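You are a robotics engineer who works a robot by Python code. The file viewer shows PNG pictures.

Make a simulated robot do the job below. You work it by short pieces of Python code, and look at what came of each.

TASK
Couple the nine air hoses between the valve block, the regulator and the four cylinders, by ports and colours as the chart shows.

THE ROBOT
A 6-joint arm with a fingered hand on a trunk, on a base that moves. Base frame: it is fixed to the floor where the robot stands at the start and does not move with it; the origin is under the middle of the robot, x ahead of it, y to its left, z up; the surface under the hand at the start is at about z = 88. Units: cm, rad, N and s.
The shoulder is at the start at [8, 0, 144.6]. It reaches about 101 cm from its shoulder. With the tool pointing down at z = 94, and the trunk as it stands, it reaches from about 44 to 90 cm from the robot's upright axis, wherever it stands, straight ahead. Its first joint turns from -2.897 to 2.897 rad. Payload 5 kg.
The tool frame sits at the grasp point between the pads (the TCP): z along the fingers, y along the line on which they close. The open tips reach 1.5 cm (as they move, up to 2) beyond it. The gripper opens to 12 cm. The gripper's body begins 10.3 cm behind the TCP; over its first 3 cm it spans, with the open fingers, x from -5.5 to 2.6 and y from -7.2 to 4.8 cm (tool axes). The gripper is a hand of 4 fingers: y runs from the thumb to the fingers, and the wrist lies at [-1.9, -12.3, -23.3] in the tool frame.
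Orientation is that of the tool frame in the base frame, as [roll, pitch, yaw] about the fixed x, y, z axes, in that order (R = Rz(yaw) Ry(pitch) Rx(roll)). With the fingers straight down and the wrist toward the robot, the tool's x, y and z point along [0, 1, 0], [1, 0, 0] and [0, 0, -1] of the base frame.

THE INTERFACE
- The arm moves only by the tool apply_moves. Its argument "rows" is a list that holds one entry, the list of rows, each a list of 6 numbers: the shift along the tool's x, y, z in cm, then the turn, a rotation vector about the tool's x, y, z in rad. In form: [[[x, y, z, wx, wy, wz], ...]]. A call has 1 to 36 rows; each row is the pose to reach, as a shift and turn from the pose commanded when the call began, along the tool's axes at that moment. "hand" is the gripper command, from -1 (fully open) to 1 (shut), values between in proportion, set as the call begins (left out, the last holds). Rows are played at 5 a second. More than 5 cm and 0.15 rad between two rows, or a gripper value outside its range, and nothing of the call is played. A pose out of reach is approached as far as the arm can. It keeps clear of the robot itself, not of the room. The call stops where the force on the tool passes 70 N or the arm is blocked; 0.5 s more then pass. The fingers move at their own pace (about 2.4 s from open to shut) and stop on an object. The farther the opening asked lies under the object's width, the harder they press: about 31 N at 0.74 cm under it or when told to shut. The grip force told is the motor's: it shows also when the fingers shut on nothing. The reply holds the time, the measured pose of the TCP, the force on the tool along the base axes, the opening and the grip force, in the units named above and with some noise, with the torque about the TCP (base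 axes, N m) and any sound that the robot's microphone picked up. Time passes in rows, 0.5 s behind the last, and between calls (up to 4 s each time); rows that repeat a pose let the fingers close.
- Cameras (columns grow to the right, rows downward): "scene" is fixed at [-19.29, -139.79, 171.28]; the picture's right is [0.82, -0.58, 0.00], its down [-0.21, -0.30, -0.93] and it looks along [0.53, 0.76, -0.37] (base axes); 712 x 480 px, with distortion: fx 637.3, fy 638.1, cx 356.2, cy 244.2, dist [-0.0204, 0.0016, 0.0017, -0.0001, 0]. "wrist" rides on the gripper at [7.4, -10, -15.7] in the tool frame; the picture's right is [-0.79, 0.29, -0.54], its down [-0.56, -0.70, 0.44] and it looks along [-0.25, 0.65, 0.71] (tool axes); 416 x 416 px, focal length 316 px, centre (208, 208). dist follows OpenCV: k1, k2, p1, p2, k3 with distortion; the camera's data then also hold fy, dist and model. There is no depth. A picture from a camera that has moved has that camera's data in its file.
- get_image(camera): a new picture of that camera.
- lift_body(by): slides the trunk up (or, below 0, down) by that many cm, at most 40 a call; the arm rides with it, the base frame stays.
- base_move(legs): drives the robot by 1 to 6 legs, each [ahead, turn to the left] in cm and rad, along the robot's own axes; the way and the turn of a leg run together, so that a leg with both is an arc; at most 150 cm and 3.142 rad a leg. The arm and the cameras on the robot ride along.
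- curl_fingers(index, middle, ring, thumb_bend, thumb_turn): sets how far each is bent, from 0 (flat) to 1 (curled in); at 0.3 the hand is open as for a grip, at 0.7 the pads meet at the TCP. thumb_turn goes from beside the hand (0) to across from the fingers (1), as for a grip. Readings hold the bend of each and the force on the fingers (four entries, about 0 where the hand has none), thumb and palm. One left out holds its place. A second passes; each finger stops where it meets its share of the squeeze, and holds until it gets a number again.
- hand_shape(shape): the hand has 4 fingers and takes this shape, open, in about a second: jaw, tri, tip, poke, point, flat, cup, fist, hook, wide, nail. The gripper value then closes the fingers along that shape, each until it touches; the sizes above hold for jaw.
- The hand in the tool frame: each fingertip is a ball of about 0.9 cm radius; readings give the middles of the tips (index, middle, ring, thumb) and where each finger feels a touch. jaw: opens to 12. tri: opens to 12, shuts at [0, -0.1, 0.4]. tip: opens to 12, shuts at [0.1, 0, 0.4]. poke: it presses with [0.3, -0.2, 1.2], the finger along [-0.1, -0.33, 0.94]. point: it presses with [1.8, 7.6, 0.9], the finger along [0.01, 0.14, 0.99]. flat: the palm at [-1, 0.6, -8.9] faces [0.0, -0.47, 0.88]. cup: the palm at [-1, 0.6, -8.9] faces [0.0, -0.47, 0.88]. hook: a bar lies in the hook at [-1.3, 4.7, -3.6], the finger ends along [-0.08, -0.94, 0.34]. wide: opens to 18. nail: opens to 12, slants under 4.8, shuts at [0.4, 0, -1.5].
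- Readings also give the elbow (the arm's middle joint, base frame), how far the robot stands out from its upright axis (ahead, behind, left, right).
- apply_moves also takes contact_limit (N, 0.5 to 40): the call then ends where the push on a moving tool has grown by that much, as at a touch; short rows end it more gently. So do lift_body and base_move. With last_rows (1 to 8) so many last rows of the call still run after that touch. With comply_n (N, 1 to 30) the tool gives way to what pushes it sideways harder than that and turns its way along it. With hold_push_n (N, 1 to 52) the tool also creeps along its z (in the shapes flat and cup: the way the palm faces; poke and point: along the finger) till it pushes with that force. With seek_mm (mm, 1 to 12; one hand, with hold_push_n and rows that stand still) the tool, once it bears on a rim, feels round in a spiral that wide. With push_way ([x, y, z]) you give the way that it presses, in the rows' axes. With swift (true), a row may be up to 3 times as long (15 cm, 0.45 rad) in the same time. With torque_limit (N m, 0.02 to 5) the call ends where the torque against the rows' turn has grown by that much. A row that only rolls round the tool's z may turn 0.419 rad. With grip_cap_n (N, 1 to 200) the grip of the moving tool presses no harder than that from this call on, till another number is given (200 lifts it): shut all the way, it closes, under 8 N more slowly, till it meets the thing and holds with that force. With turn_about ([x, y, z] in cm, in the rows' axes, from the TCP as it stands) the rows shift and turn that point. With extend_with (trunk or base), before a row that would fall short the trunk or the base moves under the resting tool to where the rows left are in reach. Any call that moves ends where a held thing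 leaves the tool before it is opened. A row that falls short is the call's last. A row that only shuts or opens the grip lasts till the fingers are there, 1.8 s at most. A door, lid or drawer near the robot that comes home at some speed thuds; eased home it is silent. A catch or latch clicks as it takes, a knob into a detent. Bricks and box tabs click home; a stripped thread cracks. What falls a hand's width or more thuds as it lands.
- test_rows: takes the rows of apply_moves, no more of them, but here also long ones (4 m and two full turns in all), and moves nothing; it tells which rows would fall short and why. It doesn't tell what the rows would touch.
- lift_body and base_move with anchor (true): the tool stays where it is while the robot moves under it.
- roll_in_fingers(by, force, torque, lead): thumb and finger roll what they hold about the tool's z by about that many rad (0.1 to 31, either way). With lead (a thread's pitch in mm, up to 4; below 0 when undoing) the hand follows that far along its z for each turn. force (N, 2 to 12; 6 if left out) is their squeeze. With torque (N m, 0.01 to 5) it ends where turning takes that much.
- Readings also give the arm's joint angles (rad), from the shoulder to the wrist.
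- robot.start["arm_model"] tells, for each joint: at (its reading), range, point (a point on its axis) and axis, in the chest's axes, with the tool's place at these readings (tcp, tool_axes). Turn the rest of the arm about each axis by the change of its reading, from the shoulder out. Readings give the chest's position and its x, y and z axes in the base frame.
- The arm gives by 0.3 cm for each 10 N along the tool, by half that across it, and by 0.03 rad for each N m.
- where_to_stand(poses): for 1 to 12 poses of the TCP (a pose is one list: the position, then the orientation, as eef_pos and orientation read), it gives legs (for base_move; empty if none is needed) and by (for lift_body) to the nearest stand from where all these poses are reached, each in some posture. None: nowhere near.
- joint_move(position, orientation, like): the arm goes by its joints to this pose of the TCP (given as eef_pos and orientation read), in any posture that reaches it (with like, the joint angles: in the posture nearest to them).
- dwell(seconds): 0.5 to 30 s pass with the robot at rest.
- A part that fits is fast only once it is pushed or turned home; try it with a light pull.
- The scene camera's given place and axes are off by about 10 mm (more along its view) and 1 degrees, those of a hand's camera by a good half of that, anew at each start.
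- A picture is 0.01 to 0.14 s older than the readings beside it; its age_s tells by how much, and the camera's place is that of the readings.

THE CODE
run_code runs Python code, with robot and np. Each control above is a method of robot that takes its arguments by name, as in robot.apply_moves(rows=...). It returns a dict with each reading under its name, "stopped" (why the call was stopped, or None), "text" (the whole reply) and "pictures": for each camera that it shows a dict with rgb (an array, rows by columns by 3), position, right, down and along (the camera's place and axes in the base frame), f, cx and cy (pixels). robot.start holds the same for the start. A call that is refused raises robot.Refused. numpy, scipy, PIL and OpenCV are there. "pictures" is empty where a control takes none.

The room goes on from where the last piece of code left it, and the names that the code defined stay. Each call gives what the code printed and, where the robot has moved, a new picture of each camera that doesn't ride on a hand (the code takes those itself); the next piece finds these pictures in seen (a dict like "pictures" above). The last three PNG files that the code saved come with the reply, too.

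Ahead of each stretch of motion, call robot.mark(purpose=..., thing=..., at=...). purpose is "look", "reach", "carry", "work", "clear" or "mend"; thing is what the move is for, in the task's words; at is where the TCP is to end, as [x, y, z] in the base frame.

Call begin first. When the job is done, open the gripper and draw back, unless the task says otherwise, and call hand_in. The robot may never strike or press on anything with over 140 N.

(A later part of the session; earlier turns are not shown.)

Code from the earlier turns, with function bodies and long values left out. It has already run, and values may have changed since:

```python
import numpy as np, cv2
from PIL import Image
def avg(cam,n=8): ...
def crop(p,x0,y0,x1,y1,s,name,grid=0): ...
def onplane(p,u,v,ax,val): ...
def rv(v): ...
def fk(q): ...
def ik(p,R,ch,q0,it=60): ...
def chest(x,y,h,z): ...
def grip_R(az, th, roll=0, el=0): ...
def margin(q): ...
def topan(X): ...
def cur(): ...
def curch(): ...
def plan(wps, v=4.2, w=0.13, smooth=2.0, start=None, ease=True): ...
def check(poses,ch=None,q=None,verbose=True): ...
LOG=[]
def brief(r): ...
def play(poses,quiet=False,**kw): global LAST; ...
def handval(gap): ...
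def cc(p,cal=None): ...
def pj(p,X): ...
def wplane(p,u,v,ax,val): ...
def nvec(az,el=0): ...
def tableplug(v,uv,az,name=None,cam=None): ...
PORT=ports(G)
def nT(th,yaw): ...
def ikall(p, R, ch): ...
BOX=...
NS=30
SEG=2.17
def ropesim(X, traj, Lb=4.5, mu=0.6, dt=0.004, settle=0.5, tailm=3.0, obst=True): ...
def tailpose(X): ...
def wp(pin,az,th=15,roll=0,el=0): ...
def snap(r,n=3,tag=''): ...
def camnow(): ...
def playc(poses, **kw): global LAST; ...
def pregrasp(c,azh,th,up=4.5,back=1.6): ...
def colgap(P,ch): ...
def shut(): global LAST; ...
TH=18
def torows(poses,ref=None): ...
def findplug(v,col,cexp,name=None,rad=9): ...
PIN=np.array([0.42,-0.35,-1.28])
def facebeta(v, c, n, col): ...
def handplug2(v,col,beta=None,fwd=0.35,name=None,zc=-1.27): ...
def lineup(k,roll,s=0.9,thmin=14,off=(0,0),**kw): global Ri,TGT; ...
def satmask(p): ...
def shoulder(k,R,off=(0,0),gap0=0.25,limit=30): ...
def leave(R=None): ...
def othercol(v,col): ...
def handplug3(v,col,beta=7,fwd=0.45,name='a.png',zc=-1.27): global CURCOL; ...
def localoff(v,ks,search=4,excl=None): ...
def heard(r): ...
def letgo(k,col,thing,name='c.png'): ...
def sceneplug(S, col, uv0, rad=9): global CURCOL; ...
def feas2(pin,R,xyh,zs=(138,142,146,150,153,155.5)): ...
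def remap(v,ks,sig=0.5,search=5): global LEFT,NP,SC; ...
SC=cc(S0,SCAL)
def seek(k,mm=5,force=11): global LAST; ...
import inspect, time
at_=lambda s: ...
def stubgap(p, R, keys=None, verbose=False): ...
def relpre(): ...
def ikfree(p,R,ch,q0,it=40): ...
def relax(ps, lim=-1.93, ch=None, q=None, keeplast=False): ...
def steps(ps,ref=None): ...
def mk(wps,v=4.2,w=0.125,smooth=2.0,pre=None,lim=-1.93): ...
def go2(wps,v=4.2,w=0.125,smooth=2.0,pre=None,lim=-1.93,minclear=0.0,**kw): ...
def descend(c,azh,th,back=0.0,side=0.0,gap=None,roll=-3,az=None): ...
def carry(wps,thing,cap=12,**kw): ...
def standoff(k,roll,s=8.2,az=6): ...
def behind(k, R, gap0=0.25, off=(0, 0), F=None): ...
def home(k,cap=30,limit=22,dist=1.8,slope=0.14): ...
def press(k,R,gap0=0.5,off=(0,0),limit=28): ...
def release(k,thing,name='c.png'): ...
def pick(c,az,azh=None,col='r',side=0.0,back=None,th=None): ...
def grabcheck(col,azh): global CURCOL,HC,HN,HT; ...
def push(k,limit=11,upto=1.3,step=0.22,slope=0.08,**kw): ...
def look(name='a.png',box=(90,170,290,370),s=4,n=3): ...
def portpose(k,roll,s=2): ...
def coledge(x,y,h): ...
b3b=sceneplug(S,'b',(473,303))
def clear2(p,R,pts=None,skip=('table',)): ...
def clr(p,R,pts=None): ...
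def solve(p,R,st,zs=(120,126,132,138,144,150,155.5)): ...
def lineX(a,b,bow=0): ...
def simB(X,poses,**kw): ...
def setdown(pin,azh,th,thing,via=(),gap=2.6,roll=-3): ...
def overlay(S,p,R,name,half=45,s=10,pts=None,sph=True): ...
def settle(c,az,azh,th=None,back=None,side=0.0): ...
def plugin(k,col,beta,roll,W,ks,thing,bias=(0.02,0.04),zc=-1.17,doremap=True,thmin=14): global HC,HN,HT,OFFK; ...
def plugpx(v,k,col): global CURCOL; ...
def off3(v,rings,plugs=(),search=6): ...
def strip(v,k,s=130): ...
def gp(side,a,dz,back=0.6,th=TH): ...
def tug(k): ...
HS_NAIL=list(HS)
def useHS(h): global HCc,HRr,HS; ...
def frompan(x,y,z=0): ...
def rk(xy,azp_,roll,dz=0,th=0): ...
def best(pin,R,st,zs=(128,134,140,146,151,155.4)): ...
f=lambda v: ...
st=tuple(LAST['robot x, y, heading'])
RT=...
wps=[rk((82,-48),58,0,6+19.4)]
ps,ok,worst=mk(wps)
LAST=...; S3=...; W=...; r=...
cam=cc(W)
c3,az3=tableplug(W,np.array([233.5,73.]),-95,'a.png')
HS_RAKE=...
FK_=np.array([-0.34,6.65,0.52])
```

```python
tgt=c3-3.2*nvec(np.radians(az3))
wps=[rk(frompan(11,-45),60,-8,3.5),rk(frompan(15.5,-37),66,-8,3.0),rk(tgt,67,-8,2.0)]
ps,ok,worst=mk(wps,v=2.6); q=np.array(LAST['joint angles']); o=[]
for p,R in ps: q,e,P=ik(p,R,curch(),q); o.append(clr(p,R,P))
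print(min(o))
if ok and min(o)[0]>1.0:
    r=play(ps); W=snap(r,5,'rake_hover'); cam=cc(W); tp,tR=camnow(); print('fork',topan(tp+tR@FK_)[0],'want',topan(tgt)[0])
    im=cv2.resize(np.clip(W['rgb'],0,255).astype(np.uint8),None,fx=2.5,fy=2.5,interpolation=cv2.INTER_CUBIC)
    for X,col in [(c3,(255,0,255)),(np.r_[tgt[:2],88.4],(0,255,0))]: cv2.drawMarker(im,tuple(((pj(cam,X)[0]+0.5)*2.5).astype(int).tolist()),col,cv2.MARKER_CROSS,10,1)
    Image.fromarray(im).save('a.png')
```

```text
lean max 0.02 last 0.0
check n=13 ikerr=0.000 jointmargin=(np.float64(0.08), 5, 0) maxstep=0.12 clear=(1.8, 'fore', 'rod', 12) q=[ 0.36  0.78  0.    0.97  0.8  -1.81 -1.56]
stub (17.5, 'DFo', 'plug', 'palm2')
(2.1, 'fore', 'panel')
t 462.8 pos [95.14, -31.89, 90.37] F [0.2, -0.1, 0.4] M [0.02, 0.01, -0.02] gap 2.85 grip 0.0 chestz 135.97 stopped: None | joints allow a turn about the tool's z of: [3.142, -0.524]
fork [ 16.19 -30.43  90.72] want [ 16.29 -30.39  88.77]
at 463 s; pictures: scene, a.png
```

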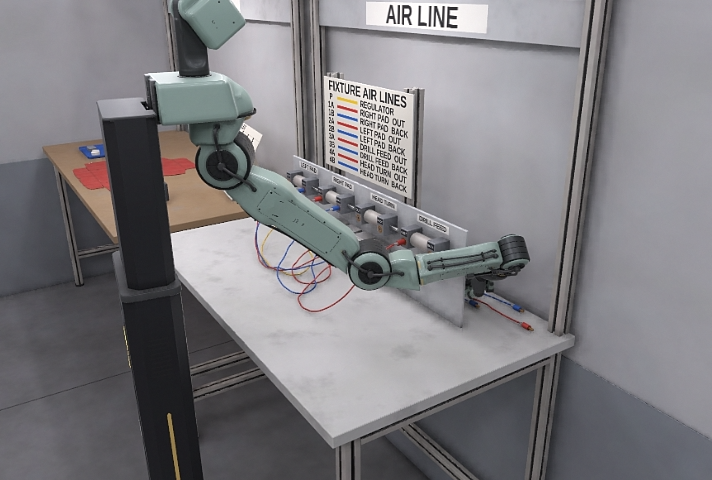

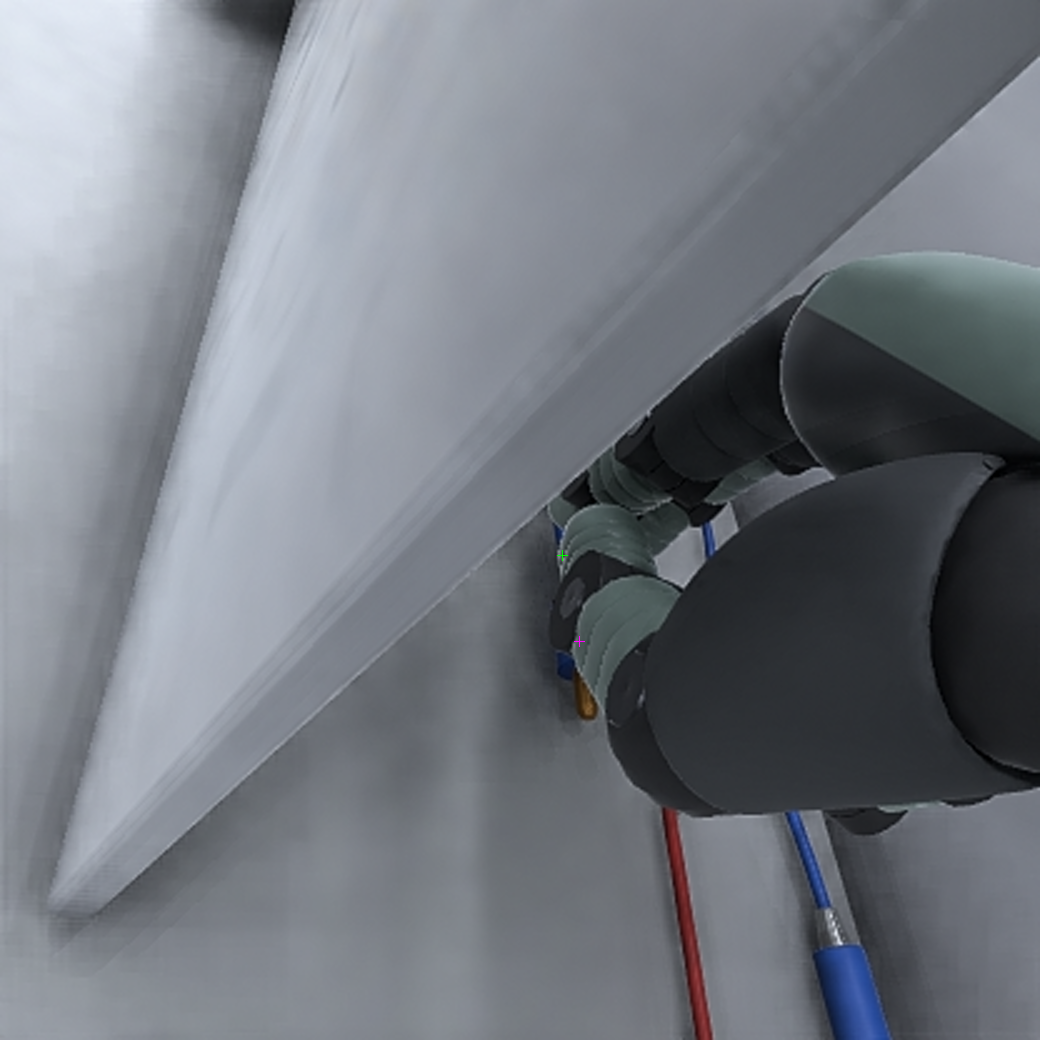

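```python
def rakedown(tgt,a,roll):
    ps=[rk(tgt,a,roll,dz) for dz in(1.3,0.8,0.4,0.15,-0.1,-0.35,-0.6)]; r=playc(ps,contact_limit=2.5); tp,tR=camnow(); print('fork',topan(tp+tR@FK_)[0],r['finger forces'],r['fingertips'][:2]); return r
def rakeplan(way,v=2.4,w=0.09):
    p,R=cur(); z0=(p+R@FK_)[2]-88.9; ps=plan([rk(xy,a,roll,z0) for xy,a,roll in way],v=v,w=w,smooth=2.0); ok,worst,q=check(ps); q=np.array(LAST['joint angles']); o=[]
    for p,R in ps: q,e,P=ik(p,R,curch(),q); o.append(clr(p,R,P)+(round(P[2][2],1),))
    print(min(o),min(x[3] for x in o)); t=robot.test_rows(rows=[torows(ps)])['text']; print(t[:150]); return ps,ok and 'every row' in t and min(o)[0]>0.8
r=rakedown(tgt,67,-8)
way=[(frompan(15.6,-37),62,-8),(frompan(11.5,-44.5),46,-9),(frompan(4,-49),32,-10),(frompan(-4,-51.5),24,-11)]
ps,ok=rakeplan(way)
if ok and r['stopped']:
    robot.mark(purpose="work",thing="blue hose behind the panel, draw it out",at=list(ps[-1][0]))
    r=play(ps,hold_push_n=2.5,push_way=(cur()[1].T@[0,0,-1.]).tolist()); tp,tR=camnow(); print('fork',tp+tR@FK_,r['finger forces'])
    W=look('a.png',(0,0,416,416),2.4); S=avg('scene',5); crop(S,380,250,580,400,5,'b.png',20)
```

```text
t 464.8 pos [95.26, -31.73, 88.49] F [-0.5, -0.9, 2.3] M [0.12, -0.08, -0.04] gap 2.85 grip 1.2 chestz 135.97 stopped: stopped in row 7: the force on the tool changed by as much as was asked; the commanded pose now lies on the row's line, as far along as the tool got | touch: [-, [-1.18, 7.17, 1.52], -, -] ; joints allow a turn about the tool's z of: [3.316, -0.349] ; stopped in row 7: the force on the tool changed by as much as was asked; the commanded pose now lies on the row's line, as far along as the tool got
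fork [ 16.4  -30.35  89.03] [0.0, 2.2, 0.0, 0.1, 0.1, 0.0] [[0.73, 6.36, 0.54], [-1.52, 6.93, 0.48]]
check n=15 ikerr=0.000 jointmargin=(np.float64(0.17), 5, 14) maxstep=0.09 clear=(0.1, 'indexT', 'table', 0) q=[ 0.94  0.33  0.    1.64  0.88 -1.83 -1.25]
(2.7, 'thumb0', 'panel', np.float64(109.9)) 98.8
every row is in reach
fingertips at the last pose, as now bent (base frame): [[76.1, -45.1, 88.9], [77.5, -47.0, 89.0], [69.6, -52.5, 95.3], [72.6, -4
t 468.3 pos [70.61, -48.41, 88.04] F [-0.1, -0.1, 1.9] M [0.04, -0.11, -0.01] gap 3.09 grip 1.7 chestz 135.97 stopped: None | touch: [[0.28, 6.83, 0.72], [-0.68, 7.22, 0.78], -, -] ; joints allow a turn about the tool's z of: [2.618, -0.349]
fork [ 76.7  -46.11  88.74] [1.8, 2.0, 0.1, 0.0, 0.0, 0.1]
at 469 s; pictures: scene, a.png, b.png
```

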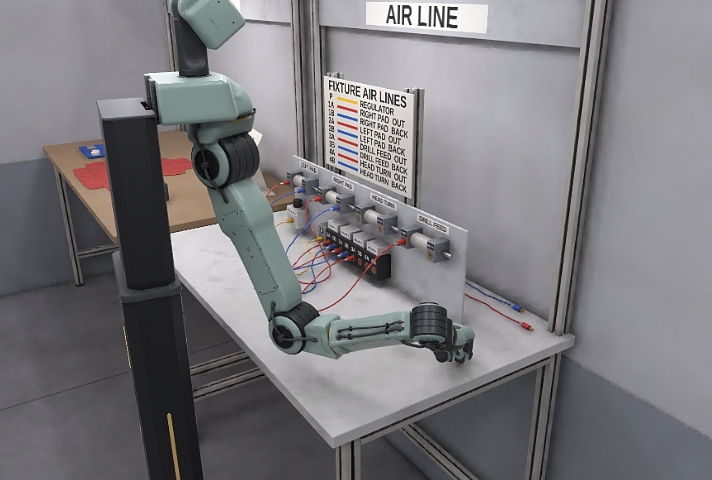

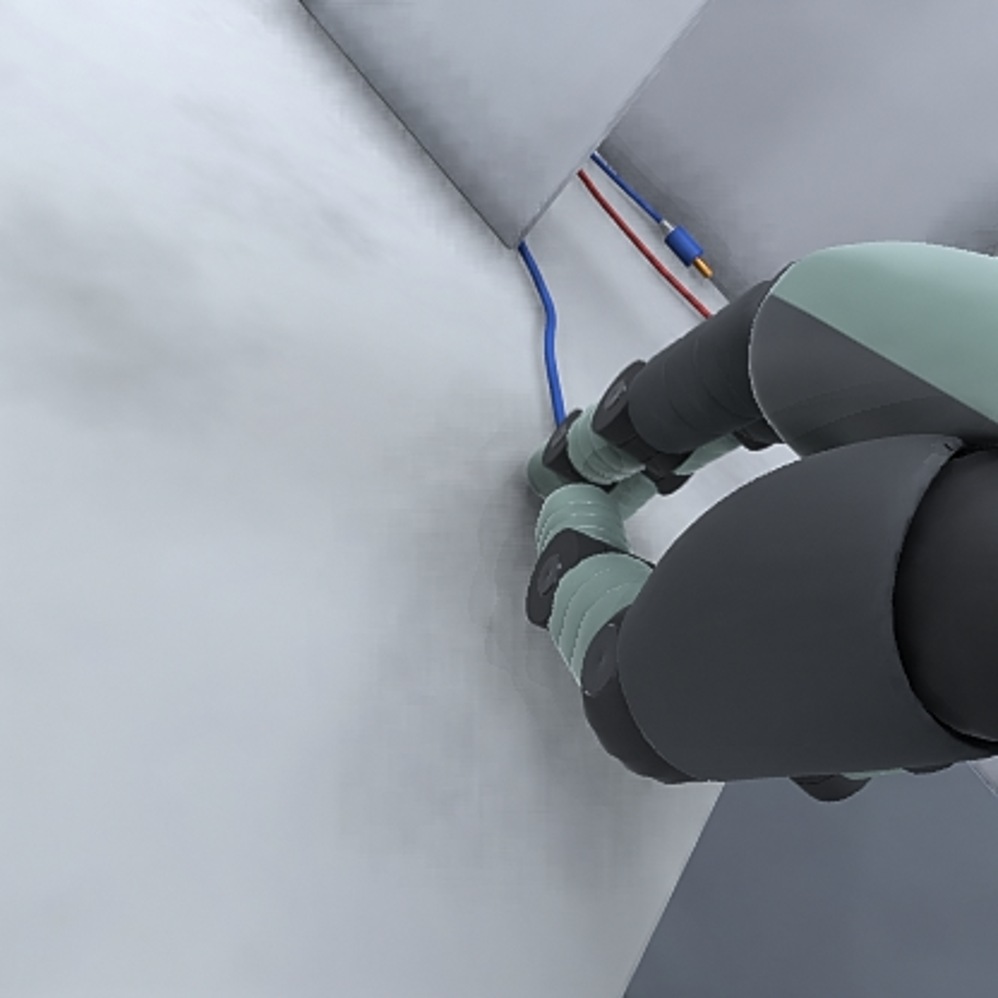

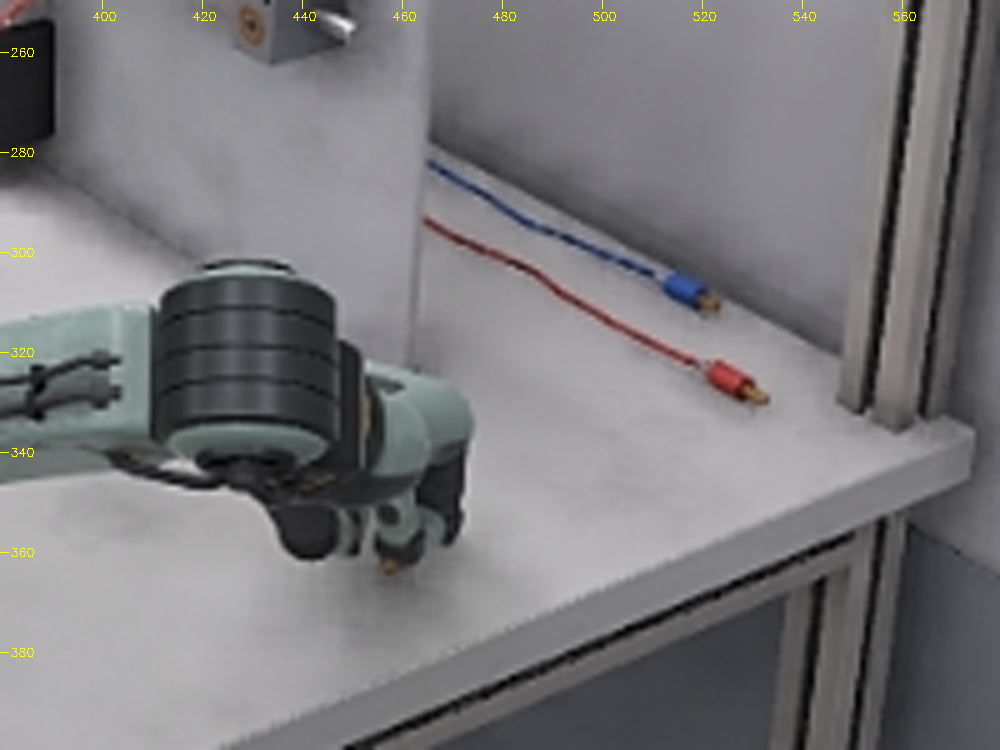

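```python
def unrake(thing):
    global LAST
    p,R=cur(); f=R[:,1].copy(); f[2]=0; f/=np.linalg.norm(f); f=rv([0,0,0.25])@f
    robot.mark(purpose="clear",thing=thing,at=list(p+[0,0,22]))
    r=play(relax([(p+0.7*f+[0,0,0.15],R),(p+1.4*f+[0,0,0.5],R),(p+1.8*f+[0,0,1.5],R),(p+1.8*f+[0,0,3],R)])); print(r['finger forces'])
    r=robot.lift_body(by=155.4-r['chest position'][2]); LAST=r; brief(r)
    r=robot.hand_shape(shape='nail'); LAST=r; brief(r); useHS(HS_NAIL); print(r['fingertips']); return r
r=unrake('blue hose from behind the panel')
S=avg('scene',6); crop(S,380,250,580,400,5,'b.png',20); W=look('a.png',(0,0,416,416),2)
```

```text
lean max 0.0 last 0.0
t 470.7 pos [71.92, -47.45, 90.84] F [-0.7, -0.1, 0.6] M [0.04, 0.0, -0.01] gap 2.94 grip 0.1 chestz 135.97 stopped: None | joints allow a turn about the tool's z of: [2.443, -0.349]
[0.0, 0.1, 0.1, 0.0, 0.2, 0.0]
t 473.7 pos [72.04, -47.36, 110.16] F [0.2, -0.3, 0.3] M [0.0, -0.01, 0.03] gap 2.98 grip 0.1 chestz 155.31 stopped: None | 
t 474.6 pos [72.02, -47.34, 110.21] F [0.1, 0.5, 0.1] M [0.01, 0.03, 0.01] gap 11.55 grip 0.0 chestz 155.31 stopped: None | 
[[0.01, 6.64, 0.51], [-1.09, -0.36, -5.55], [-3.29, -0.77, -6.5], [0.0, -6.89, 0.36]]
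at 475 s; pictures: scene, b.png, a.png
```

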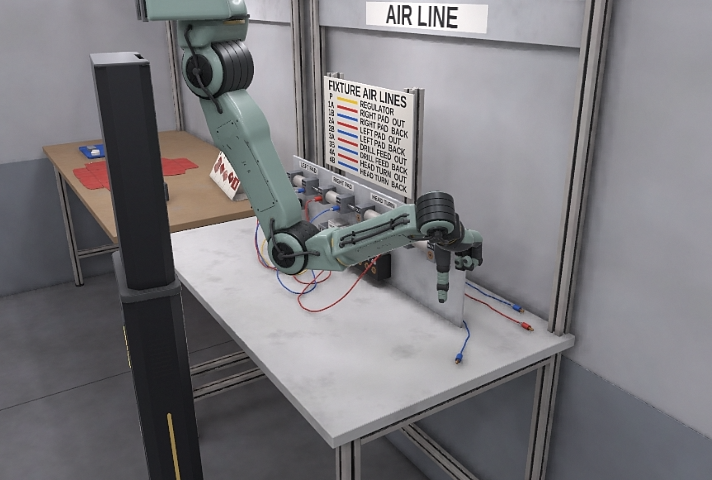

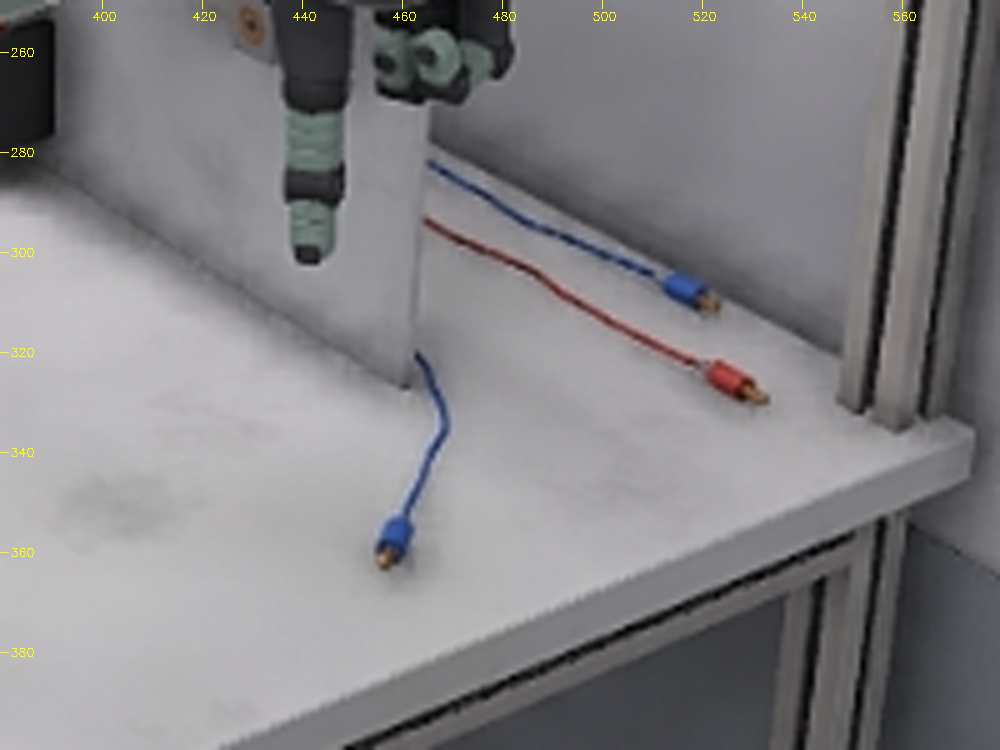

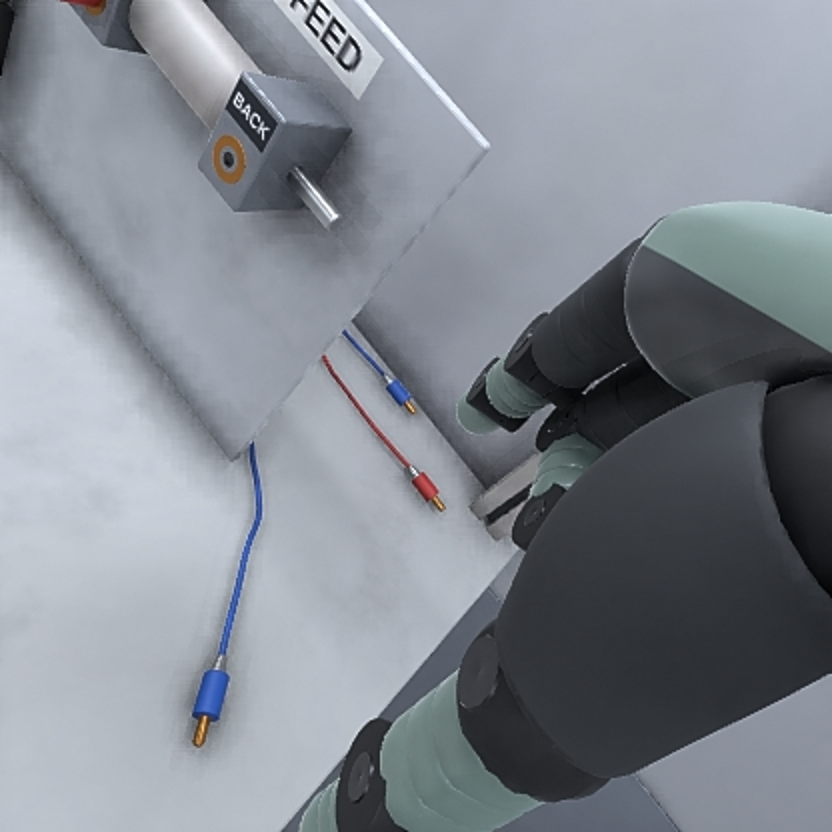

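```python
c1,az1=sceneplug(S,'b',(458,358))
src=inspect.getsource(ropesim).replace("def ropesim(","def ropesim2(").replace("Y[:,2]=np.maximum(Y[:,2],88.3);","Y[:,2]=np.maximum(Y[:,2],88.3); dd=Y[2:,:2]-PEND; rr=np.linalg.norm(dd,axis=1); ii=np.where(rr<1.6)[0]; Y[2+ii,:2]=PEND+dd[ii]/rr[ii,None]*1.6;")
PEND=frompan(5.3,-40)[:2]; exec(src)
def polyX(pts):
    pts=np.array([np.r_[p[:2],88.3] for p in pts]); L=np.r_[0,np.cumsum(np.linalg.norm(np.diff(pts,axis=0),axis=1))]; s=np.arange(NS+1)*SEG
    return np.array([np.interp(s,L,pts[:,i]) for i in range(3)]).T
X0=polyX([c1-1.1*nvec(np.radians(az1)),frompan(5.5,-43.5),frompan(9,-38),frompan(13,-25),frompan(16,20)])
def trajB(ps): return [(p+R@PIN+1.1*R[:,0],-R[:,0]) for p,R in ps]
def trajA(ps): n=nT(np.radians(18),0); return [(p+R@PIN-1.1*(R@n),R@n) for p,R in ps]
def relaxrope(X,**kw):
    # let the held end go: hold the hose by its middle instead
    Y,_=ropesim2(X[::-1].copy(),[(X[-1],(X[-1]-X[-2])/SEG)]*3,**kw); return Y[::-1]
import matplotlib; matplotlib.use('Agg')
```

```text
scene plug [ 75.4  -46.85] az -145 cost 5.2
Traceback (most recent call last):
  File "code183", line 13, in <module>
    import matplotlib; matplotlib.use('Agg')
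    ^^^^^^^^^^^^^^^^^
ModuleNotFoundError: No module named 'matplotlib'
at 475 s; pictures: none, as the robot has not moved
```

```python
import time
print(PORT); print(TH, X0.shape, X0[[0,1,2,-3,-2,-1]])
S=avg('scene',8)
from PIL import Image
Image.fromarray(np.clip(S['rgb'],0,255).astype(np.uint8)).resize((1424,960),Image.BICUBIC).save('a.png')
```

```text
{'LPo': array([ 85.14,  50.12, 107.1 ]), 'LPb': array([ 84.64,  38.96, 107.1 ]), 'RPo': array([ 84.14,  27.66, 107.1 ]), 'RPb': array([ 83.64,  16.51, 107.1 ]), 'HTo': array([ 83.13,   5.21, 107.1 ]), 'HTb': array([ 82.63,  -5.95, 107.1 ]), 'DFo': array([ 82.12, -17.25, 107.1 ]), 'DFb': array([ 81.62, -28.41, 107.1 ]), '1A': array([83.87, 23.1 , 93.42]), '1B': array([83.71, 19.51, 93.42]), '2A': array([83.54, 15.62, 93.42]), '2B': array([83.38, 12.03, 93.42]), '3A': array([83.2 ,  8.14, 93.42]), '3B': array([83.04,  4.55, 93.42]), '4A': array([82.87,  0.66, 93.42]), '4B': array([82.71, -2.93, 93.42]), 'P': array([84.08, 27.56, 93.42]), 'REG': array([85.09, 48.96, 93.44])}
18 (31, 3) [[ 76.3  -46.22  88.3 ]
 [ 78.04 -44.93  88.3 ]
 [ 79.78 -43.63  88.3 ]
 [ 98.08   7.18  88.3 ]
 [ 98.32   9.34  88.3 ]
 [ 98.56  11.49  88.3 ]]
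at 475 s; pictures: a.png
```

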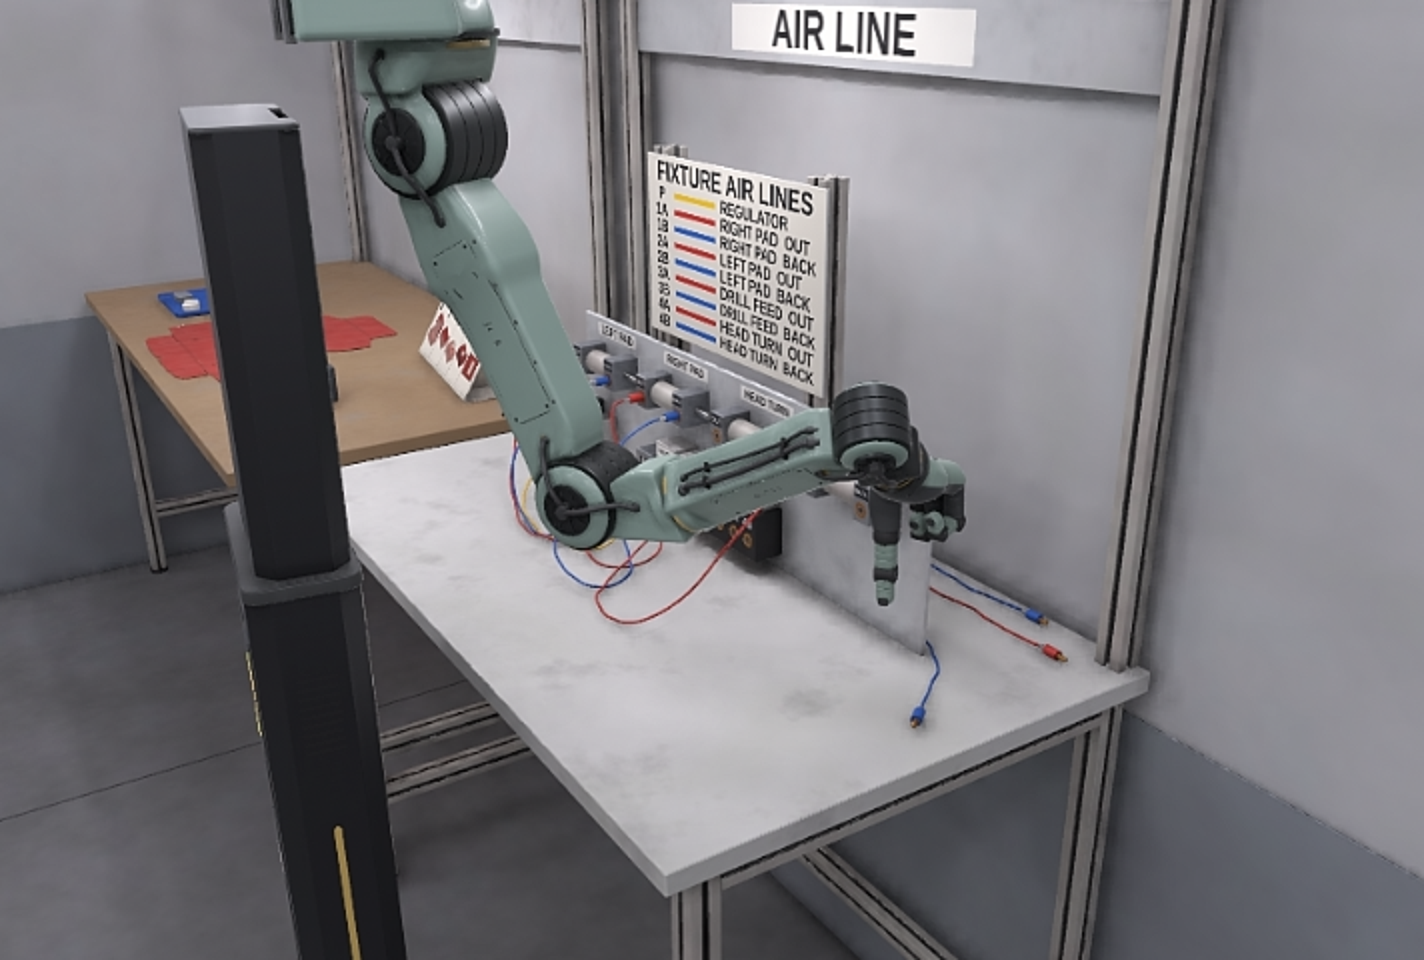

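```python
ch=curch(); print(ch[0], LAST['joint angles'])
xyh=(27.7,-10.12,-0.207)
t0=time.time()
for xy in [(55,-45),(62,-45),(62,-30),(70,-45),(55,-50),(68,-15)]:
    row=[]
    for az in range(-120,200,20):
        b=feas2([xy[0],xy[1],89],grip_R(az,0 if az>20 else 18,-3),xyh,zs=(155.3,))
        row.append(f'{az}:{b[0] if b else None}')
    print(xy,' '.join(row),round(time.time()-t0))
```

```text
[ 27.85 -10.13 155.31] [0.899, 0.346, 0.0, 1.717, 0.878, -1.857, -1.169]
(55, -45) -120:None -100:0.05 -80:0.21 -60:0.44 -40:0.26 -20:0.11 0:0.18 20:0.37 40:0.37 60:0.51 80:0.63 100:0.45 120:0.27 140:0.12 160:0.02 180:None 0
(62, -45) -120:None -100:0.05 -80:0.18 -60:0.37 -40:0.58 -20:0.34 0:0.27 20:0.37 40:0.43 60:0.55 80:0.66 100:0.57 120:0.38 140:0.23 160:0.12 180:0.04 0
(62, -30) -120:None -100:None -80:None -60:0.11 -40:0.26 -20:-0.09 0:-0.29 20:-0.29 40:-0.29 60:-0.15 80:0.08 100:0.31 120:0.46 140:0.26 160:0.1 180:None 0
(70, -45) -120:None -100:0.08 -80:0.2 -60:0.35 -40:0.57 -20:0.68 0:0.56 20:0.56 40:0.65 60:0.68 80:0.75 100:0.69 120:0.51 140:0.36 160:0.27 180:0.05 0
(55, -50) -120:0.03 -100:0.12 -80:0.29 -60:0.52 -40:0.47 -20:0.35 0:0.4 20:0.53 40:0.54 60:0.64 80:0.66 100:0.46 120:0.29 140:0.16 160:0.08 180:0.02 0
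(68, -15) -120:None -100:None -80:None -60:None -40:0.04 -20:0.22 0:0.18 20:-0.12 40:-0.02 60:-0.24 80:-0.29 100:-0.17 120:0.08 140:0.37 160:0.35 180:0.17 1
at 475 s; pictures: none, as the robot has not moved
```

```python
def drawX(Xs,name,extra=()):
    s=9; im=np.full((int(100*s),int(110*s),3),255,np.uint8)
    f=lambda p:(int((35-p[1])*s),int((112-p[0])*s))
    for b in ['table','panel','valve']:
        lo,hi=BOX[b]; P=[frompan(lo[0],lo[1]),frompan(hi[0],lo[1]),frompan(hi[0],hi[1]),frompan(lo[0],hi[1])]; cv2.polylines(im,[np.array([f(p) for p in P])],True,(0,0,0),1)
    cols=[(200,0,0),(0,140,0),(0,0,220),(200,120,0),(150,0,150),(0,150,150),(90,90,90)]
    for i,X in enumerate(Xs):
        for a,b in zip(X[:-1],X[1:]): cv2.line(im,f(a),f(b),cols[i%7],3 if a[2]<88.6 else 1)
        cv2.circle(im,f(X[0]),6,cols[i%7],-1); cv2.circle(im,f(X[-1]),6,cols[i%7],2)
    for p in extra: cv2.circle(im,f(p),4,(0,0,0),1)
    for x in range(20,111,10): cv2.putText(im,str(x),(2,f((x,0))[1]),0,0.4,(0,0,0))
    for y in range(-70,31,10): cv2.putText(im,str(y),(f((0,y))[0],12),0,0.4,(0,0,0))
    Image.fromarray(im).save(name)
def dry(ps,q0,ch=None,lim=-1.93):
    ch=ch or curch(); ps=relax(ps,lim,ch=ch,q=q0); q=q0; o=[]
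    for p,R in ps:
        q,e,P=ik(p,R,ch,q); o.append((e,margin(q),colgap(P,ch),clr(p,R,P)[0],P[2][2],q[3]))
    o=np.array(o); print('n',len(ps),'err',o[:,0].max().round(3),'margin',o[:,1].min().round(2),'colgap',o[:,2].min().round(1),'clr',o[:,3].min(),'elbow z',o[:,4].min().round(1),'q3max',o[:,5].max().round(2),'steps',np.round(steps(ps,ps[0]),2))
    return ps,q
def q_at(pR,ch=None):
    ch=ch or curch(); s=[x for x in ikall(*pR,ch) if x[1][5]<0]; return max(s,key=lambda x:x[0])[1]
st=wp([c1[0],c1[1],89.3],35,0,-3); q0=q_at(st); print(q0)
for apex,aza in [((30,-53,116),60),((22,-55,112),40),((38,-52,124),110),((30,-54,122),100)]:
    wps=[wp([72,-47.5,93],35,0,-3),wp([52,-49,103],(35+aza)/2,0,-3),wp(apex,aza,0,-3)]
    ps,q=dry(plan(wps,start=st),q0); X,t=ropesim2(X0,trajB(ps)); print(apex,tailpose(X),'touch',X[np.argmax(X[:,2]<88.5)].round(1))
```

```text
[ 0.5   0.05  0.    1.51 -0.21 -0.89  0.33]
lean max 0.18 last 0.18
n 14 err 0.0 margin 0.08 colgap 9.4 clr 7.0 elbow z 114.4 q3max 2.18 steps [4.19 0.07]
(30, -53, 116) (array([ 78.8, -38.8,  88.3]), 13) touch [ 53.4 -44.8  88.5]
lean max 0.0 last 0.0
n 16 err 0.0 margin 0.12 colgap 8.0 clr 6.9 elbow z 114.4 q3max 2.19 steps [4.02 0.01]
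(22, -55, 112) (array([ 74.1, -40.2,  88.3]), 14) touch [ 46.7 -47.   88.3]
lean max 0.73 last 0.73
n 14 err 0.0 margin 0.07 colgap 9.8 clr 7.0 elbow z 114.4 q3max 2.24 steps [4.21 0.13]
(38, -52, 124) (array([ 79. , -38.7,  88.3]), 13) touch [ 60.  -43.2  88.4]
lean max 0.69 last 0.69
n 15 err 0.0 margin 0.07 colgap 7.7 clr 7.0 elbow z 114.4 q3max 2.19 steps [4.2  0.11]
(30, -54, 122) (array([ 73.2, -40.1,  88.3]), 14) touch [ 52.1 -45.3  88.4]
at 475 s; pictures: none, as the robot has not moved
```

```python
def simR(wps,st,q0,X0,name='a.png',mu=0.6,Lb=4.5):
    ps,q=dry(plan(wps,start=st),q0); Xs=[]; X=X0; n=len(ps); cuts=[0,n//3,n//2,2*n//3,5*n//6,n]
    for a,b in zip(cuts[:-1],cuts[1:]):
        X,t=ropesim2(X,trajB(ps[a:b]),settle=0.0 if b<n else 0.6,mu=mu,Lb=Lb); Xs.append(X)
    Y=relaxrope(X,mu=mu,Lb=Lb); Xs.append(Y); print('far',tailpose(Y),'near',tailpose(Y[::-1]),'min x',Y[:,0].min().round(1)); drawX(Xs,name,[p for p,R in ps]); return ps,Y
wps=[wp([72,-47.5,93],35,0,-3),wp([50,-50,101],45,0,-3),wp([14,-58,109],50,0,-3),wp([34,-47,112],100,0,-3),wp([50,-32,104],135,0,-3),wp([60,-26,94],140,0,-3),wp([63,-27,89.3],140,0,-3)]
ps,Y=simR(wps,st,q0,X0)
for uv in [(315,311),(300,303),(340,303),(318,285)]: print(onplane(SC,*uv,2,88.3))
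```

```text
lean max 0.56 last 0.0
n 35 err 0.0 margin 0.08 colgap 6.4 clr 7.0 elbow z 114.4 q3max 2.35 steps [4.2  0.15]
far (array([ 70.1, -41.5,  88.3]), 14) near (array([ 62.8, -25.8,  88.3]), -8) min x 40.0
[60.36 -6.29 88.3 ]
[59.48  0.23 88.3 ]
[68.47 -6.42 88.3 ]
[69.66  7.05 88.3 ]
at 475 s; pictures: a.png
```

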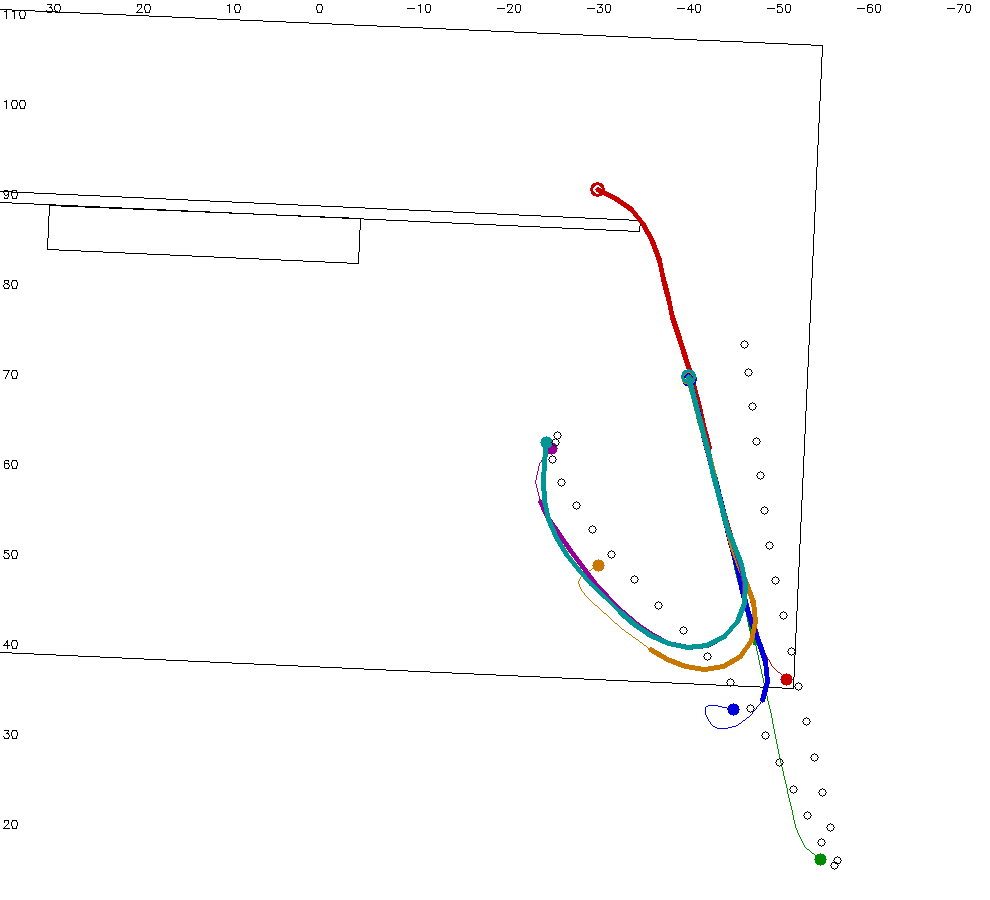

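```python
def gA(xy,az,th=18,z=155.3,st_=None):
    p,R=wp([xy[0],xy[1],89],az,th,-3); b=solve(p,R,st_ or xyh,zs=(z,)); p2,R2=pregrasp(xy,az,th,4.5,1.5); b2=solve(p2,R2,st_ or xyh,zs=(z,))
    if b is None or b2 is None: return None
    ch=chest(*(st_ or xyh),z); q=q_at((p,R),ch); P=fk(q)[2]; c=clear2(p,R)
    return min(b[1],b2[1]),c[0]
for az in (-40,-25,-10,5,15):
    print('az',az)
    for x in (78,74,70,66,62,58):
        print(x,' '.join((lambda g:'   --    ' if g is None else f'{g[0]:5.2f}/{g[1]:3.0f}')(gA((x,y),az)) for y in (-15,-20,-25,-30,-35,-40,-45)))
```

```text
az -40
78    --      0.04/ -2  0.11/ -2  0.19/ -2  0.27/ -2  0.36/ -2  0.44/ -3
74    --      0.01/ -2  0.09/ -2  0.18/ -2  0.27/ -2  0.36/ -1  0.44/  1
70    --        --      0.08/  1  0.18/  1  0.27/  0  0.37/  1  0.46/  3
66    --        --      0.07/  5  0.18/  5  0.29/  4  0.40/  5  0.49/  7
62    --        --      0.07/  9  0.11/  9  0.13/  8  0.23/  9  0.39/ 10
58    --        --     -0.07/ 13 -0.15/ 13 -0.12/ 12  0.00/ 13  0.19/ 14
az -25
78  0.11/ -2  0.19/ -2  0.28/ -2  0.37/ -2  0.46/ -2  0.55/ -2  0.63/ -0
74  0.08/ -0  0.17/  0  0.27/ -1  0.37/ -0  0.47/ -0  0.56/ -1  0.65/  1
70  0.05/  4  0.15/  4  0.26/  3  0.33/  3  0.36/  3  0.46/  3  0.59/  5
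66  0.02/  8  0.13/  8  0.11/  7  0.07/  7  0.10/  7  0.22/  7  0.38/  8
62    --      0.04/ 12 -0.12/ 11 -0.19/ 11 -0.15/ 11 -0.00/ 11  0.19/ 12
58    --     -0.11/ 16 -0.29/ 15 -0.29/ 15 -0.29/ 15 -0.20/ 15  0.04/ 16
az -10
78  0.29/ -1  0.38/ -1  0.48/ -1  0.58/ -2  0.63/ -2  0.68/ -2  0.74/ -0
74  0.26/  3  0.37/  3  0.32/  2  0.31/  2  0.37/  2  0.49/  2  0.64/  3
70  0.23/  7  0.16/  7  0.07/  6  0.05/  6  0.12/  6  0.26/  6  0.44/  6
66  0.15/ 11 -0.04/ 10 -0.17/ 10 -0.20/ 10 -0.12/ 10  0.05/ 10  0.26/ 10
62  0.04/ 15 -0.21/ 14 -0.29/ 14 -0.29/ 14 -0.29/ 14 -0.12/ 14  0.12/ 14
58  0.00/ 19 -0.29/ 18 -0.29/ 18 -0.29/ 18 -0.29/ 18 -0.23/ 18  0.05/ 18
az 5
78  0.44/  2  0.36/  2  0.33/  2  0.37/  1  0.46/  1  0.59/  0  0.69/  2
74  0.24/  6  0.12/  6  0.07/  6  0.11/  5  0.22/  5  0.38/  4  0.56/  5
70  0.05/ 10 -0.11/ 10 -0.18/  9 -0.14/  9 -0.01/  9  0.19/  8  0.40/  9
66 -0.10/ 14 -0.29/ 14 -0.29/ 13 -0.29/ 13 -0.20/ 13  0.03/ 12  0.27/ 13
62 -0.18/ 18 -0.29/ 18 -0.29/ 17 -0.29/ 17 -0.29/ 17 -0.06/ 16  0.20/ 17
58 -0.15/ 22 -0.29/ 22 -0.29/ 21 -0.29/ 21 -0.29/ 21 -0.06/ 20  0.19/ 21
az 15
78  0.29/  4  0.22/  4  0.21/  4  0.28/  3  0.41/  3  0.57/  3  0.68/  4
74  0.07/  8 -0.03/  8 -0.05/  8  0.03/  7  0.19/  7  0.38/  7  0.58/  7
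70 -0.13/ 12 -0.28/ 12 -0.29/ 11 -0.20/ 11 -0.01/ 11  0.22/ 11  0.44/ 11
66 -0.28/ 16 -0.29/ 16 -0.29/ 15 -0.29/ 15 -0.15/ 15  0.10/ 15  0.34/ 15
62 -0.26/ 20 -0.29/ 20 -0.29/ 19 -0.29/ 19 -0.23/ 19  0.06/ 19  0.30/ 19
58 -0.18/ 24 -0.29/ 24 -0.29/ 23 -0.29/ 23 -0.20/ 23  0.08/ 23  0.31/ 23
at 475 s; pictures: none, as the robot has not moved
```

```python
def gA2(xy,az,th=18,z=155.3,st_=None):
    g=gA(xy,az,th,z,st_); 
    if g is None: return None
    return g+(min(stubgap(*wp([xy[0],xy[1],89],az,th,-3))[0],stubgap(*pregrasp(xy,az,th,4.5,1.5))[0]),)
wps=[wp([72,-47.5,93],35,0,-3),wp([50,-50,102],50,0,-3),wp([21,-55,112],70,0,-3),wp([40,-42,112],120,0,-3),wp([52,-26,103],150,0,-3),wp([61,-25,94],150,0,-3),wp([69,-33,90.3],140,0,-3)]
ps,Y=simR(wps,st,q0,X0)
for xy in [(69,-33),(70,-34),(68,-35),(71,-32)]:
    print(xy,[(az,gA2(xy,az)) for az in(-45,-35,-25,-15,-5)])
```

```text
lean max 0.71 last 0.0
n 34 err 0.0 margin 0.07 colgap 7.3 clr 7.0 elbow z 114.4 q3max 2.42 steps [4.23 0.17]
far (array([ 75. , -40. ,  88.3]), 13) near (array([ 68.8, -31.9,  88.3]), -18) min x 43.8
(69, -33) [(-45, (0.18, 1.0, (-1.4, 'DFo', 'hose', 'wrist'))), (-35, (0.3, 2.8, (0.2, 'DFo', 'hose', 'wrist'))), (-25, (0.27, 4.6, (2.2, 'DFo', 'hose', 'wrist'))), (-15, (0.1, 6.4, (3.1, 'DFo', 'hose', 'cam'))), (-5, (-0.04, 8.3, (2.8, 'DFo', 'hose', 'cam')))]
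(70, -34) [(-45, (0.19, -0.1, (-1.6, 'DFo', 'hose', 'wrist'))), (-35, (0.32, 1.5, (-0.1, 'DFo', 'hose', 'wrist'))), (-25, (0.35, 3.5, (1.6, 'DFo', 'hose', 'wrist'))), (-15, (0.18, 5.4, (3.8, 'DFo', 'hose', 'wrist'))), (-5, (0.04, 7.4, (3.5, 'DFo', 'hose', 'cam')))]
(68, -35) [(-45, (0.22, 1.9, (-0.1, 'DFo', 'hose', 'wrist'))), (-35, (0.35, 3.3, (1.3, 'DFo', 'hose', 'wrist'))), (-25, (0.23, 5.0, (3.4, 'DFo', 'hose', 'wrist'))), (-15, (0.07, 7.0, (5.2, 'DFo', 'hose', 'cam'))), (-5, (-0.05, 9.1, (4.8, 'DFo', 'hose', 'cam')))]
(71, -32) [(-45, (0.16, -0.4, (-2.2, 'DFo', 'hose', 'wrist'))), (-35, (0.28, 1.0, (-0.9, 'DFo', 'hose', 'wrist'))), (-25, (0.4, 2.7, (0.7, 'DFo', 'hose', 'wrist'))), (-15, (0.22, 4.4, (2.1, 'DFo', 'hose', 'cam'))), (-5, (0.06, 6.1, (1.4, 'DFo', 'hose', 'cam')))]
at 475 s; pictures: a.png
```

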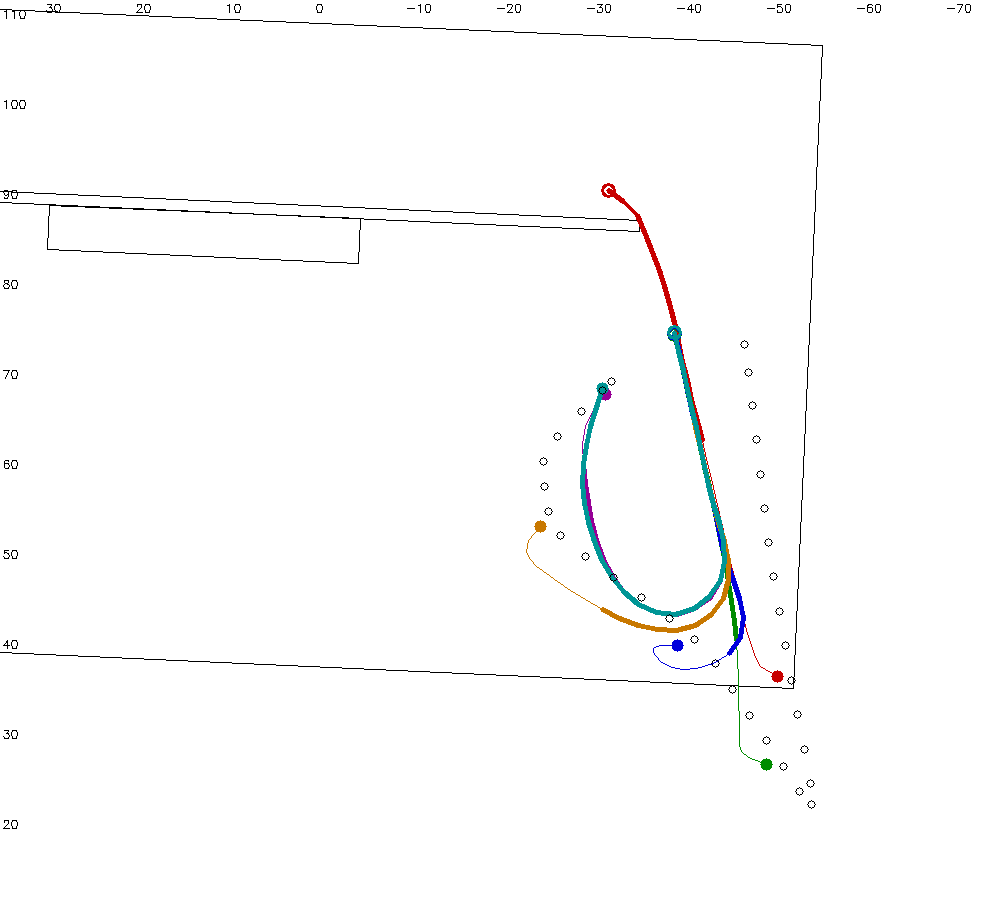

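```python
pg=pregrasp(c1,35,0,4.5,0)
robot.mark(purpose="reach",thing="blue hose for 3B",at=list(pg[0]))
r=go2([pg],hand=handval(2.6))
W=snap(r,4,'b3pre'); CURCOL='b'; c,az=findplug(W,'b',c1,'a.png')
```

```text
lean max 0.0 last 0.0
check n=13 ikerr=0.000 jointmargin=(np.float64(0.2), 5, 0) maxstep=0.19 clear=(4.5, 'thumb1', 'table', 12) q=[ 0.49  0.03  0.    1.65 -0.2  -1.01  0.31]
stub (13.6, 'DFo', 'plug', 'cam')
t 477.6 pos [75.24, -47.0, 91.96] F [-0.8, 1.0, 0.8] M [0.02, -0.03, 0.0] gap 2.59 grip 0.0 chestz 155.32 stopped: None | joints allow a turn about the tool's z of: [2.618, -2.967]
plug [ 75.08 -46.91  88.77] az -145.7 err 0.11
at 478 s; pictures: scene, a.png
```

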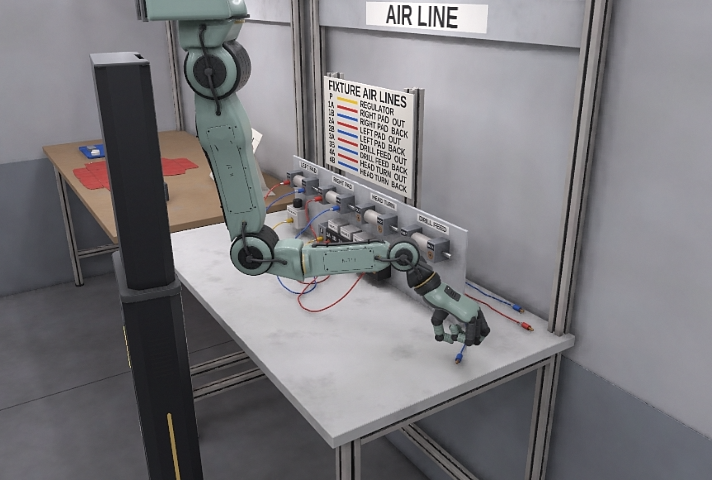

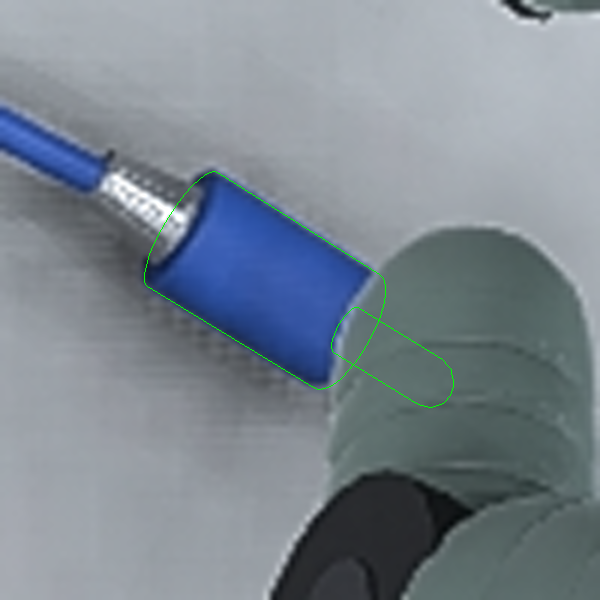

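```python
robot.mark(purpose="reach",thing="blue hose for 3B",at=[c[0],c[1],90.6])
r=descend(c,az+180,0,back=-0.15)
if r['stopped'] and max(r['finger forces'])<6:
    r=shut()
W=look('a.png')
```

```text
lean max 0.0 last 0.0
check n=9 ikerr=0.000 jointmargin=(np.float64(0.97), 3, 0) maxstep=0.05 clear=(-0.5, 'thumb1', 'table', 8) q=[ 0.49  0.04  0.    1.49 -0.23 -0.86  0.36]
t 480.8 pos [74.89, -46.97, 87.41] F [-0.1, 0.1, 2.2] M [0.01, 0.03, -0.01] gap 2.66 grip 0.0 chestz 155.31 stopped: stopped in row 9: the force on the tool changed by as much as was asked; the commanded pose now lies on the row's line, as far along as the tool got | touch: [-, -, -, [0.28, -2.4, -0.69]] ; joints allow a turn about the tool's z of: [2.094, -2.269] ; stopped in row 9: the force on the tool changed by as much as was asked; the commanded pose now lies on the row's line, as far along as the tool got
tips [ 76.53 -48.58  88.97] [ 73.83 -44.8   89.06] want [ 75.2  -46.83  88.98]
t 482.9 pos [74.99, -46.98, 87.25] F [-0.8, 1.2, 3.5] M [0.05, -0.01, 0.0] gap 0.82 grip 4.7 chestz 155.26 stopped: None | mean force: [-0.39, -0.18, 3.65] ; touch: [[0.63, 0.41, -1.28], -, -, [0.26, -1.12, -1.21]] ; joints allow a turn about the tool's z of: [2.094, -2.269]
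[[0.5, 1.14, -1.53], [-1.1, -0.37, -6.67], [-3.27, -0.76, -7.57], [0.25, -1.66, -1.67]] [6.1, 0.1, 0.0, 0.0, 7.0, 0.1]
at 483 s; pictures: scene, a.png
```

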